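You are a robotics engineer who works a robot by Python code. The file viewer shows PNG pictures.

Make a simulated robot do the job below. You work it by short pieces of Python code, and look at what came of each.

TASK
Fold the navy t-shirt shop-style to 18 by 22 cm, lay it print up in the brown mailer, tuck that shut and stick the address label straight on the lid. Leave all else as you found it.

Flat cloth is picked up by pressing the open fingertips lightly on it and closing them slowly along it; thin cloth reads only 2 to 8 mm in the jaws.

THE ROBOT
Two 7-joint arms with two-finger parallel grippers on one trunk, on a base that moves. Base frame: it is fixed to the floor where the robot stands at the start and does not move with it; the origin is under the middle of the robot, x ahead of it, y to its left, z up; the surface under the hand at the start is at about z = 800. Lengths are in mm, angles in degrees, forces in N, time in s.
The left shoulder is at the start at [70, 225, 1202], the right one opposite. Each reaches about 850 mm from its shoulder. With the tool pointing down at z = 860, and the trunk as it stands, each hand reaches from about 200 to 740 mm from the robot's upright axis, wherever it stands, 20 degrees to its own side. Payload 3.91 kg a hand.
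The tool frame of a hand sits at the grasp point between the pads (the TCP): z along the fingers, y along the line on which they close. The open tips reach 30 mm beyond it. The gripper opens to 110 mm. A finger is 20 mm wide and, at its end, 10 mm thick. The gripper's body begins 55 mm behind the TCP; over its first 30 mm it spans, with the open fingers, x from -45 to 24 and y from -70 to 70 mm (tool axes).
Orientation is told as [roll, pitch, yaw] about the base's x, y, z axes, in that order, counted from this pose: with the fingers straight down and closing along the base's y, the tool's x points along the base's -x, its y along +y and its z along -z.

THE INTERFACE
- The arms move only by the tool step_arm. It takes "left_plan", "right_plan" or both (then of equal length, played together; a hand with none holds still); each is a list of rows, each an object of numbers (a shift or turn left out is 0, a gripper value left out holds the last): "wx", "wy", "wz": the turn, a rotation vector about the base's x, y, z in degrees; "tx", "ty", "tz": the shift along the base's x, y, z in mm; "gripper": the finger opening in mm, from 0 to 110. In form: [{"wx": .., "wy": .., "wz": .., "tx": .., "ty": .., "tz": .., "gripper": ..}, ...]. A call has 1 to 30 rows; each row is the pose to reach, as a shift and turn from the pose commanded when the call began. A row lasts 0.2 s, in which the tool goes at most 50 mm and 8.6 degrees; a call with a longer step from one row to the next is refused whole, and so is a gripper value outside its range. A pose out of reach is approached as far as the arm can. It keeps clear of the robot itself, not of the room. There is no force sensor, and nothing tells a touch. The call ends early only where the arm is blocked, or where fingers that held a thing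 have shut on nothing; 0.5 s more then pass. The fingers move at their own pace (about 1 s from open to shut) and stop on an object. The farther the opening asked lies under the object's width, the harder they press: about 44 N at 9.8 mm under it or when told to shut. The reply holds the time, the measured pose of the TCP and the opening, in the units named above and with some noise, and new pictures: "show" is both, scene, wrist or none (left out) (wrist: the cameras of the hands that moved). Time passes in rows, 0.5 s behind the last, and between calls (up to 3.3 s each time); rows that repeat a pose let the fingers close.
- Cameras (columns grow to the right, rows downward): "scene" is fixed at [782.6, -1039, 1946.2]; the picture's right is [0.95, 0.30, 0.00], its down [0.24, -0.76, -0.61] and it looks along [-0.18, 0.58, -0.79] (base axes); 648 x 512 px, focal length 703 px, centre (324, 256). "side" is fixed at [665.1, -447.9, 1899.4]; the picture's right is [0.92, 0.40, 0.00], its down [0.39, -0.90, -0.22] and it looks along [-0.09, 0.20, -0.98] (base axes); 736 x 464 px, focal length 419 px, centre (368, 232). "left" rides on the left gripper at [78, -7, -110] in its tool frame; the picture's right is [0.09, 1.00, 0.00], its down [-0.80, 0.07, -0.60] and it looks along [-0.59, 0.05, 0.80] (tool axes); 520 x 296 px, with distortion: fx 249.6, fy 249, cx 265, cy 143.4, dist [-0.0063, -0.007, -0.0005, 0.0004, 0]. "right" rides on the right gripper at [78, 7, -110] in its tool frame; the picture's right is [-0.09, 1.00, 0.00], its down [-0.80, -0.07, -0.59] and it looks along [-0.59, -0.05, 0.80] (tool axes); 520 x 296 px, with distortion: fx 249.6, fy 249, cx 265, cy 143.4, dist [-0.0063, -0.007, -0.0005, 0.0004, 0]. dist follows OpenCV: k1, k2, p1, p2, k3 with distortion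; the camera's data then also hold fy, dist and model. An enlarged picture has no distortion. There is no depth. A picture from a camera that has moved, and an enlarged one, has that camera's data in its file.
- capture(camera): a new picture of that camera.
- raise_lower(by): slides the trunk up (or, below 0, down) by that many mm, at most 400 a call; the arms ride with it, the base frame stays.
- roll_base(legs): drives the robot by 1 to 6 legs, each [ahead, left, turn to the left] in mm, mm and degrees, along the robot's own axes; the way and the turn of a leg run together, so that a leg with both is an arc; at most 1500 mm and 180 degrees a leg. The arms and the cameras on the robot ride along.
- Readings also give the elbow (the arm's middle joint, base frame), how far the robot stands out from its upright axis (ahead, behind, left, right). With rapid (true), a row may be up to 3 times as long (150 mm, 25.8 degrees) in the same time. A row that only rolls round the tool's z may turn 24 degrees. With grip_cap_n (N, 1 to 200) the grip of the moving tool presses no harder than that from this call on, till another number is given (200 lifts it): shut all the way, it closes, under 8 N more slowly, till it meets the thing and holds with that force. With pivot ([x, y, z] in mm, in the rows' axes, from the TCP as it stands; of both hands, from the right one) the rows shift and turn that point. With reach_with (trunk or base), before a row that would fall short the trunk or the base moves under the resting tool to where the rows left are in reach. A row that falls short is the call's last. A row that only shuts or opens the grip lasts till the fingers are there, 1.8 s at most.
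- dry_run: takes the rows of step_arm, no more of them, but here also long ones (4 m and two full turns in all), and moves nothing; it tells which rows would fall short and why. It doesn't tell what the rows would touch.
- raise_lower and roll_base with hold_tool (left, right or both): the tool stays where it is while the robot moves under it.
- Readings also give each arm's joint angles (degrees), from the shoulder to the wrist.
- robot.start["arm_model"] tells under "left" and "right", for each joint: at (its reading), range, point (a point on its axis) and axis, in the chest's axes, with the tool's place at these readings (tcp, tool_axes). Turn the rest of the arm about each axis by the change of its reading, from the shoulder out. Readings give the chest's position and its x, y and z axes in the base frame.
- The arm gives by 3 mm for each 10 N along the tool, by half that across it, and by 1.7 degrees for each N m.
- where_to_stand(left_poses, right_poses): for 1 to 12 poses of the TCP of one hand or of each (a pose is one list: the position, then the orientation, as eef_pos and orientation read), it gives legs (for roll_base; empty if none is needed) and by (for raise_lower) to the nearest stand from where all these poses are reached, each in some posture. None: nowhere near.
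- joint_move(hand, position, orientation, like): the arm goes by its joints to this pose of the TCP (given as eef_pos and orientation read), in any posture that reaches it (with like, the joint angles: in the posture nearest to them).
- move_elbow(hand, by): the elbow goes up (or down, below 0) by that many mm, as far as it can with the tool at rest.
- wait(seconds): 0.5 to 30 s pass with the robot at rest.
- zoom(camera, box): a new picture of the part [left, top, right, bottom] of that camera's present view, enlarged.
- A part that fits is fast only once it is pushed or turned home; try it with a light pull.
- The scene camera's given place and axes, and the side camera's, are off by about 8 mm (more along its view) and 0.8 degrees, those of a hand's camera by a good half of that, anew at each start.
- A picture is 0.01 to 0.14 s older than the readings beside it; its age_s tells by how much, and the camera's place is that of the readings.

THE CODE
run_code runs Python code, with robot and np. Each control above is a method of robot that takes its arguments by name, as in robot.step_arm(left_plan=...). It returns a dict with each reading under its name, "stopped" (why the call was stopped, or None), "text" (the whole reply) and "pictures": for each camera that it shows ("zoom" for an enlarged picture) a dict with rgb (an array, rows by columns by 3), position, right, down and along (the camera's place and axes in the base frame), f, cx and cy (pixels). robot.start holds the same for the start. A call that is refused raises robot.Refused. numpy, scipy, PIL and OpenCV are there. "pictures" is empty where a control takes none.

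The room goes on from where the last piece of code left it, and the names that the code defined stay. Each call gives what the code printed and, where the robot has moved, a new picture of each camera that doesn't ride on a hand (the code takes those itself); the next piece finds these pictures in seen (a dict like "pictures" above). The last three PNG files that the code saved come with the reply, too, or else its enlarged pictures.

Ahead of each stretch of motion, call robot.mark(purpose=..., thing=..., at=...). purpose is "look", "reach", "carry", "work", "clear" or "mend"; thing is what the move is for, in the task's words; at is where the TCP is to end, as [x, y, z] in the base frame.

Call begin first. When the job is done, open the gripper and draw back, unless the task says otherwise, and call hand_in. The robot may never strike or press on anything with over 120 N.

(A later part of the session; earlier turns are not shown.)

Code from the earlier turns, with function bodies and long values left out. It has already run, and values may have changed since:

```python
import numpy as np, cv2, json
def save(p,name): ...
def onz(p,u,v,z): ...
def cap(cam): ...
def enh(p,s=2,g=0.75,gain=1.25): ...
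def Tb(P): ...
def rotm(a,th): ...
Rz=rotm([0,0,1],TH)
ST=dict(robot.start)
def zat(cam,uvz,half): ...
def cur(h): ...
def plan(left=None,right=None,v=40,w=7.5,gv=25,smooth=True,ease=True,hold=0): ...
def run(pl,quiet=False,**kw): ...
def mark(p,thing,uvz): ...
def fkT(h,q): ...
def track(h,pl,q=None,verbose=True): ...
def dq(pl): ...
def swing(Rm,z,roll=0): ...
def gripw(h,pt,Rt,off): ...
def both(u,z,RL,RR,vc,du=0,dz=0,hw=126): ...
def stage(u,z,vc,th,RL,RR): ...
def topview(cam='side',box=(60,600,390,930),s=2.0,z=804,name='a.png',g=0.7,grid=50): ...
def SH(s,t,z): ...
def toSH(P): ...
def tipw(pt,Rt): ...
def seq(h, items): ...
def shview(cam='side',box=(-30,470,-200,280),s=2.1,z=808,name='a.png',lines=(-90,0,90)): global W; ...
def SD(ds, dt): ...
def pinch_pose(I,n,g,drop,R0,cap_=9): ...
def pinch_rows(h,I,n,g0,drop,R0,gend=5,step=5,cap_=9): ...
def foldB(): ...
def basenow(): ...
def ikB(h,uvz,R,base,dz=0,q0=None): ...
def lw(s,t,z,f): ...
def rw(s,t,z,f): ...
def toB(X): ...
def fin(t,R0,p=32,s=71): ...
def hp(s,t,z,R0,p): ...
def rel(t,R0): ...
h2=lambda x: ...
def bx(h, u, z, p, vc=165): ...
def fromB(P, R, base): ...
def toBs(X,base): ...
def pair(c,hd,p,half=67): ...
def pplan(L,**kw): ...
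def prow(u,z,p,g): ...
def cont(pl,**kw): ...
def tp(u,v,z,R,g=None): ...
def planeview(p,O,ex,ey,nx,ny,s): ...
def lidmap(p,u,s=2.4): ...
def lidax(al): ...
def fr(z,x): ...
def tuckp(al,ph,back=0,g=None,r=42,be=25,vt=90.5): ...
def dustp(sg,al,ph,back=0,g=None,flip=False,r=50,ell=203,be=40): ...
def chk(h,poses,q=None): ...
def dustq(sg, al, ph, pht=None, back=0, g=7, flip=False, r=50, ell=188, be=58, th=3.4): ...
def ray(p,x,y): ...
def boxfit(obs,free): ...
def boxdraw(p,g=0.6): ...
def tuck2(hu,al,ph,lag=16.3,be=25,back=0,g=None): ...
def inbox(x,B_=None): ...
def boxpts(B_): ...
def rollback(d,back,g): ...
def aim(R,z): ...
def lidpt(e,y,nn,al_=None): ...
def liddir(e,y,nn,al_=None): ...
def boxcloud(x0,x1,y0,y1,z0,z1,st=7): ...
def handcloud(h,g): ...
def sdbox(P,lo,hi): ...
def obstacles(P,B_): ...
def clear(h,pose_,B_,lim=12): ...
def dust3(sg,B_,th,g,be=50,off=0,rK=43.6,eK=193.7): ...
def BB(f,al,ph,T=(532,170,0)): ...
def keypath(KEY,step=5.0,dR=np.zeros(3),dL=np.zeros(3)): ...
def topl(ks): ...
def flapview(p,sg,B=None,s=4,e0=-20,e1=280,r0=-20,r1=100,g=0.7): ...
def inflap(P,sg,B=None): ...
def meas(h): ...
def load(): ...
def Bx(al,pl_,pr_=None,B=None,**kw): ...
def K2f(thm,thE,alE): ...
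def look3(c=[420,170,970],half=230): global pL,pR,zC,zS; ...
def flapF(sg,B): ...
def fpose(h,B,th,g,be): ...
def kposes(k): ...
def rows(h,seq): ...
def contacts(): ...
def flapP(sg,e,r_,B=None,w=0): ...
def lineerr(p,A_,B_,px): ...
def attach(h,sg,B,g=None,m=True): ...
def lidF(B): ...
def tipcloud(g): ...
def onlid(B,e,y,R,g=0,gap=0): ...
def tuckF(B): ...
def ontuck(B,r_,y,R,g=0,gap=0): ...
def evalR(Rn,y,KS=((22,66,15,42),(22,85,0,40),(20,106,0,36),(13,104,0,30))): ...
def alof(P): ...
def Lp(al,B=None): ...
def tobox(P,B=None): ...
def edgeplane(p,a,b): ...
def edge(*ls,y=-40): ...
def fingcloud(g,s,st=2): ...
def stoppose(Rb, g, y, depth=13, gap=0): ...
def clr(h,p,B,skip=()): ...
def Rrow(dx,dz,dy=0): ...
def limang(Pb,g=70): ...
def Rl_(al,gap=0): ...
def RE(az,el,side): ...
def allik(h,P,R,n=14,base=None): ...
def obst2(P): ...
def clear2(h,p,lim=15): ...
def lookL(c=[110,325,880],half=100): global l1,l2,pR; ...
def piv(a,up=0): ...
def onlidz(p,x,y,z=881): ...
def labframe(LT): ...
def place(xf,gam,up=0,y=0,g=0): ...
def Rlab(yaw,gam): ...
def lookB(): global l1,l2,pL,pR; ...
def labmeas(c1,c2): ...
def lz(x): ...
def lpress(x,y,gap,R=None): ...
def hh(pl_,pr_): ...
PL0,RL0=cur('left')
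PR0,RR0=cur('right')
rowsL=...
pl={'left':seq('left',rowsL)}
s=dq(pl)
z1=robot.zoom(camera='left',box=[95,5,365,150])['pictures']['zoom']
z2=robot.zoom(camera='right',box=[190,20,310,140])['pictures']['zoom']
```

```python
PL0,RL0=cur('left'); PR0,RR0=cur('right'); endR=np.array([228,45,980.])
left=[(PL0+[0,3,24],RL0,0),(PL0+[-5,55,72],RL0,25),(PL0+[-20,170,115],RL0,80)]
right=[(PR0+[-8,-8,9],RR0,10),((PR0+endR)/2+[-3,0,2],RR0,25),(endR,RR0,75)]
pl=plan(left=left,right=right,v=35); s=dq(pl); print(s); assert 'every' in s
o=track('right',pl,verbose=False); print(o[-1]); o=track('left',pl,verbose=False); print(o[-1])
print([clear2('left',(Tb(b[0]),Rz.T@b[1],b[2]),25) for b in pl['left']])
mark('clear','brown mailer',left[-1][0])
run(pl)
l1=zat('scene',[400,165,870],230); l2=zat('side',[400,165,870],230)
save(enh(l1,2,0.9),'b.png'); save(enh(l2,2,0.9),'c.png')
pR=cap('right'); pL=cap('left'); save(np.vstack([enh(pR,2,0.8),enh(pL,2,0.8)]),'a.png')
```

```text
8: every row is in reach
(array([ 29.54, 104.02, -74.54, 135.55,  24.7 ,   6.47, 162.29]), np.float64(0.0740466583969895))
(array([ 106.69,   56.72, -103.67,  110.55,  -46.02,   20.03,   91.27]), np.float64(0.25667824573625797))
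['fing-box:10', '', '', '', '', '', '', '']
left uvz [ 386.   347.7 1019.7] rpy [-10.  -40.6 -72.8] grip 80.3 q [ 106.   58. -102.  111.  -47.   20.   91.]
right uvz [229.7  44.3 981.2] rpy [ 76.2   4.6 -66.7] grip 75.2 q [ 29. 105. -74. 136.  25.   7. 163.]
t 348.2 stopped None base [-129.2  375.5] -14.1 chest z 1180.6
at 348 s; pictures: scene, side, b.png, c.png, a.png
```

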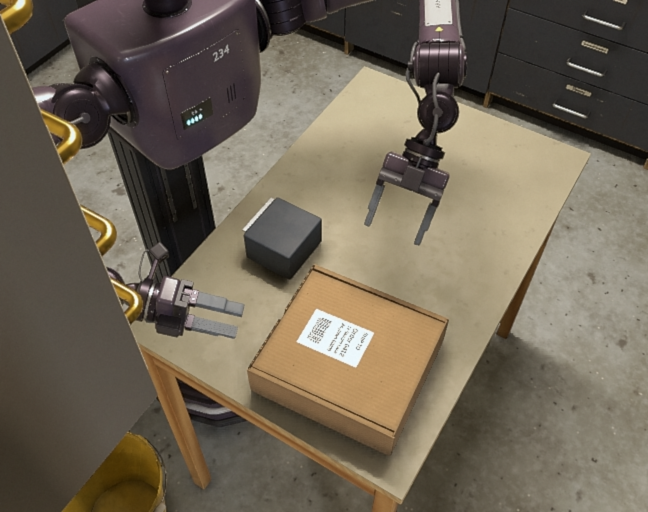

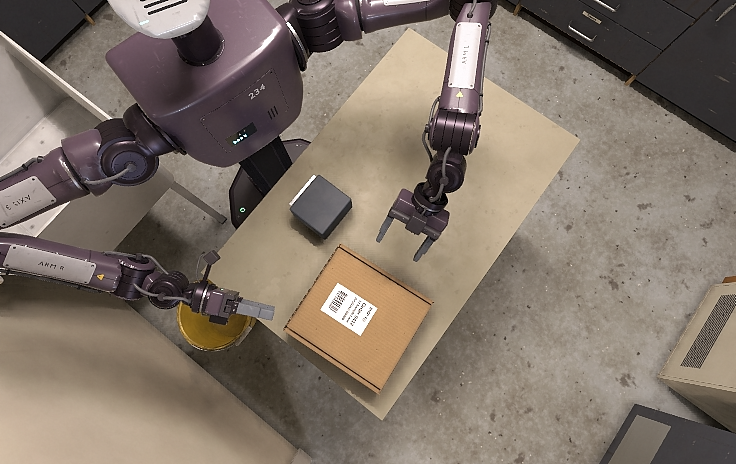

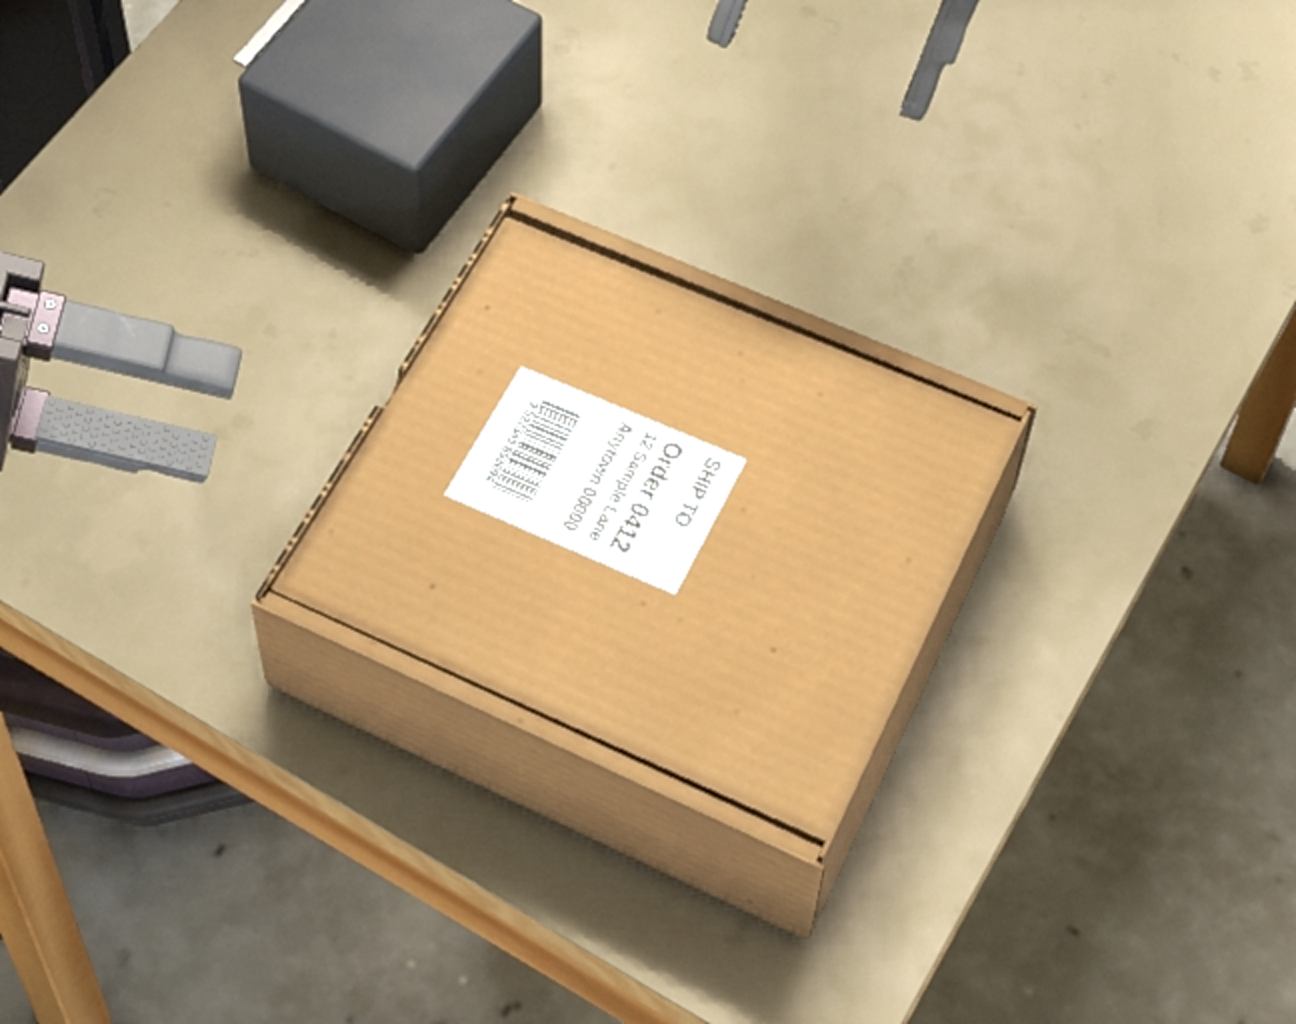

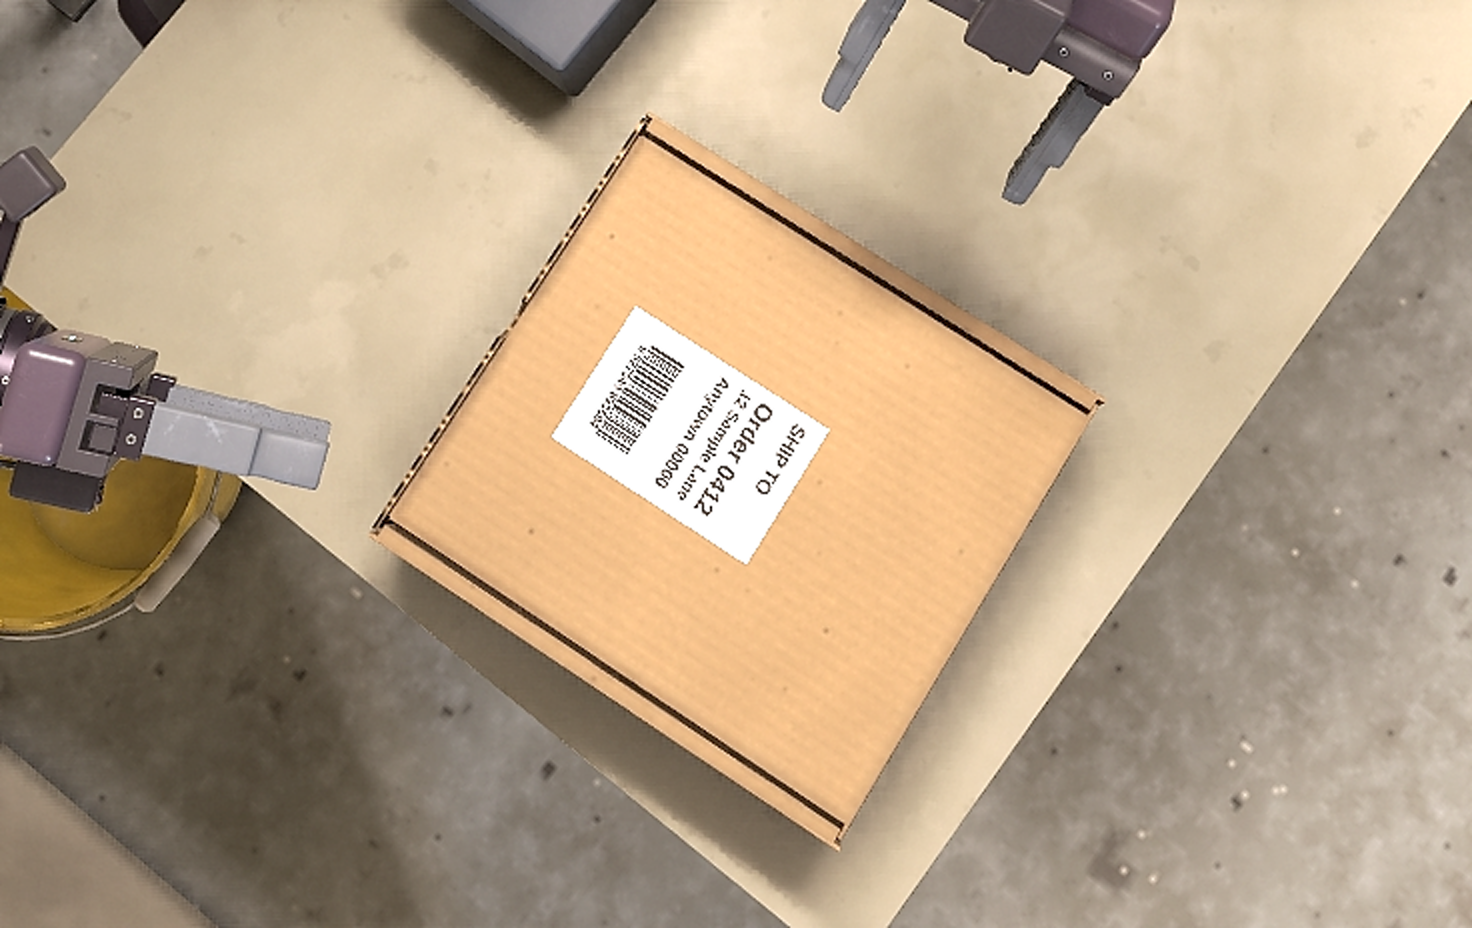

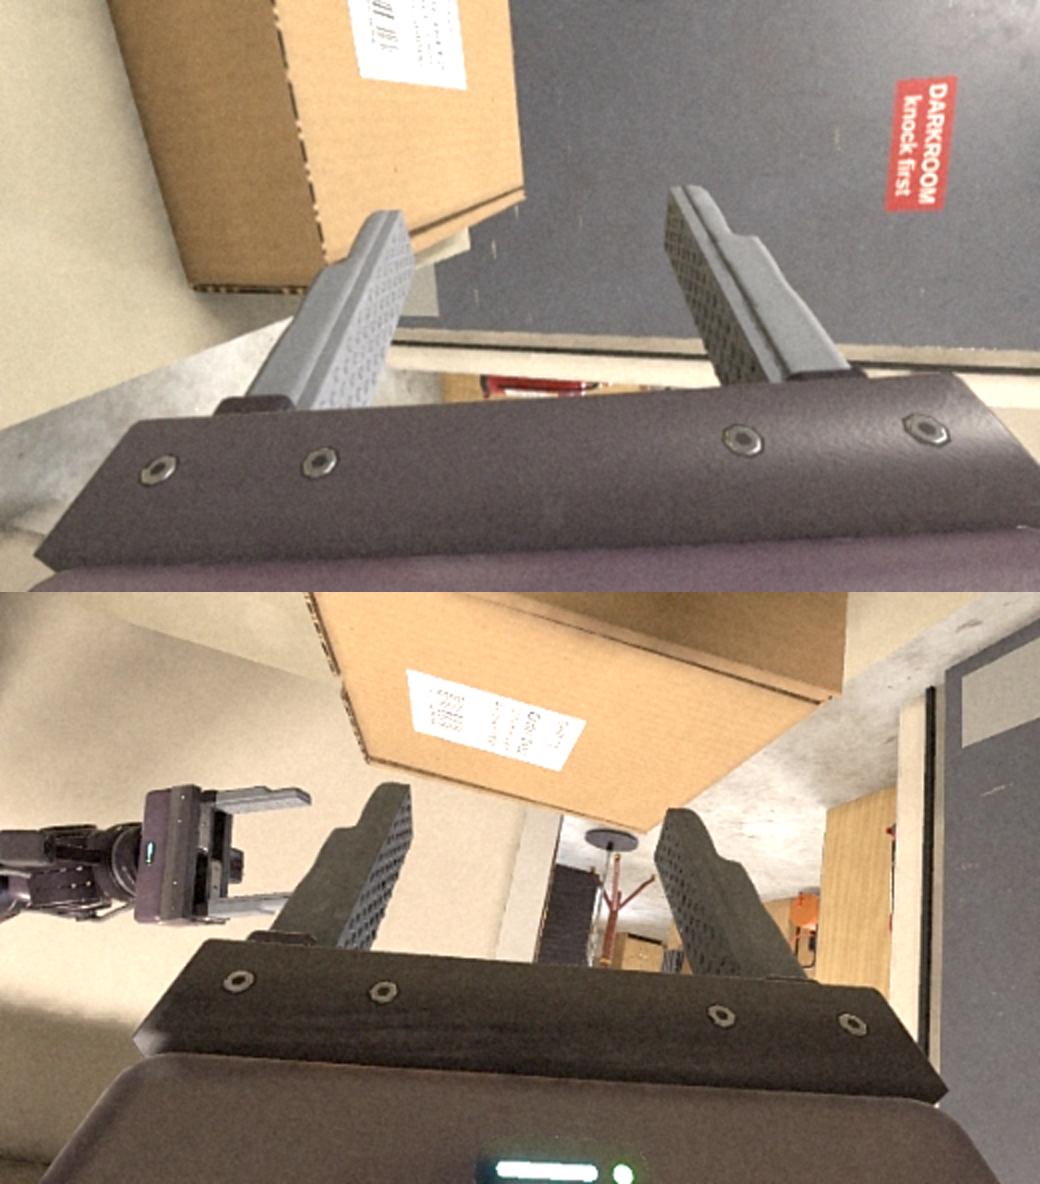

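```python
def P2(p,c,z=881.):
    o,d=ray(p,c[0]/2,c[1]/2) if False else (None,None)
def pt(p,c,z=881.): return np.array(onz(p,c[0]/2,c[1]/2,z))
try:
    lab=[pt(l2,c) for c in [(635,306),(830,430),(748,564),(552,437)]]
    lid=[pt(l2,c) for c in [(643,131),(1089,412),(842,827),(386,521)]]
    an=lambda a,b: np.degrees(np.arctan2(*(b-a)[1::-1]))
    print('label',an(lab[0],lab[1]),an(lab[3],lab[2]),'lid',an(lid[0],lid[1]),an(lid[3],lid[2]))
    print('centre offset',(np.mean(lab,0)-np.mean(lid,0)).round(1))
except Exception as e: print(e)
s0=robot.start['pictures']
a=cap('scene'); b=cap('side')
save(np.hstack([s0['scene']['rgb'],a['rgb']]),'a.png'); save(np.hstack([s0['side']['rgb'],b['rgb']]),'b.png')
```

```text
label -8.896643123692414 -8.864984457415366 lid -9.169188552977568 -9.22564676101467
centre offset [-28.1   5.3   0. ]
at 348 s; pictures: a.png, b.png
```

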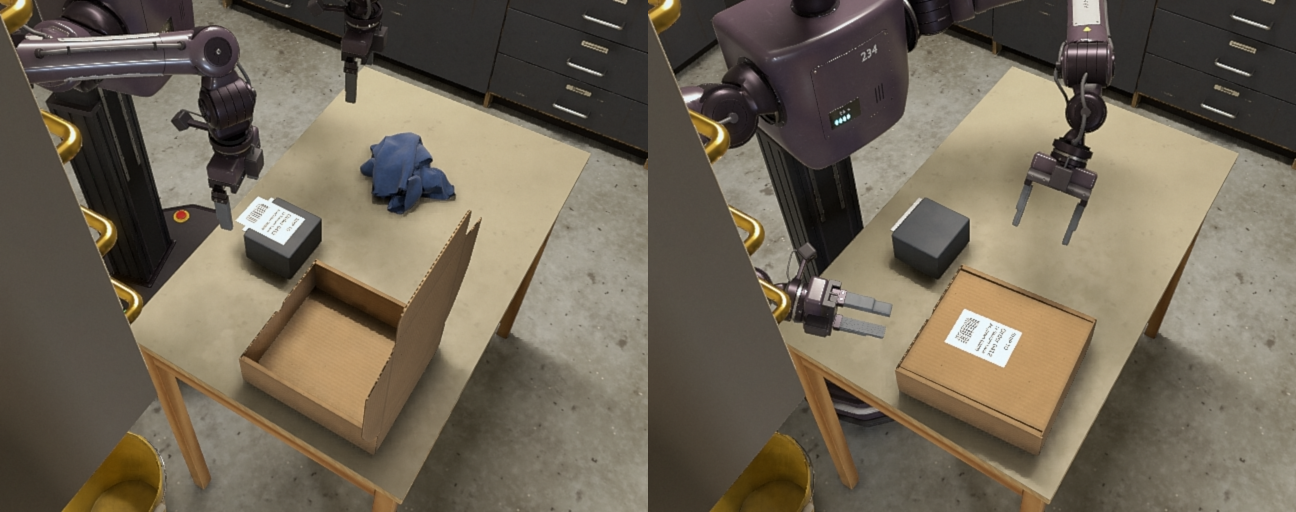

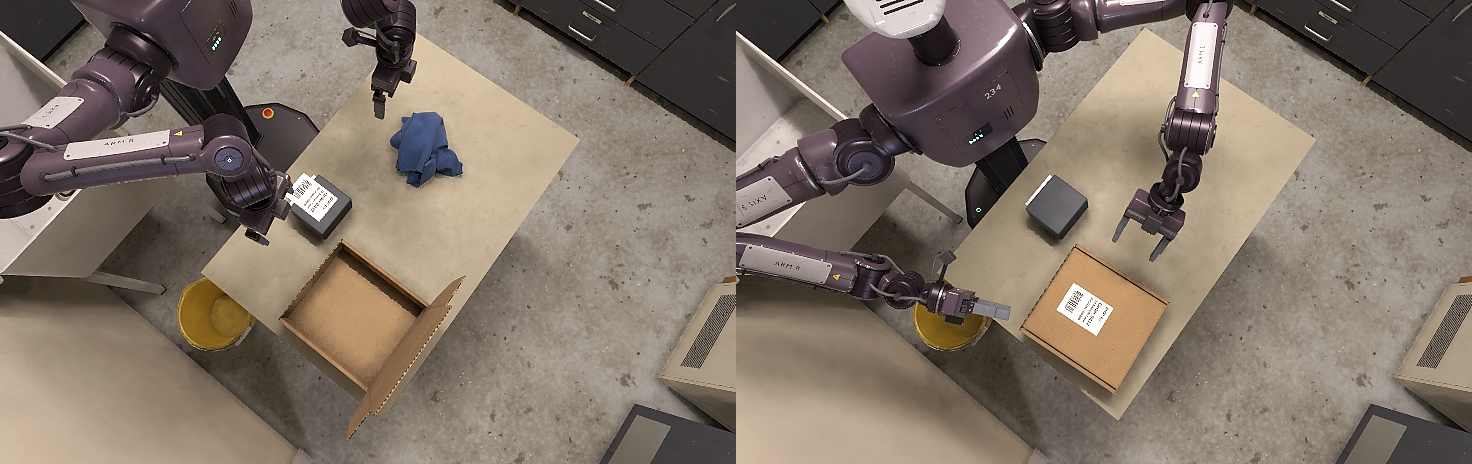

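Request:
hand_in()

```text
Handed in.
```

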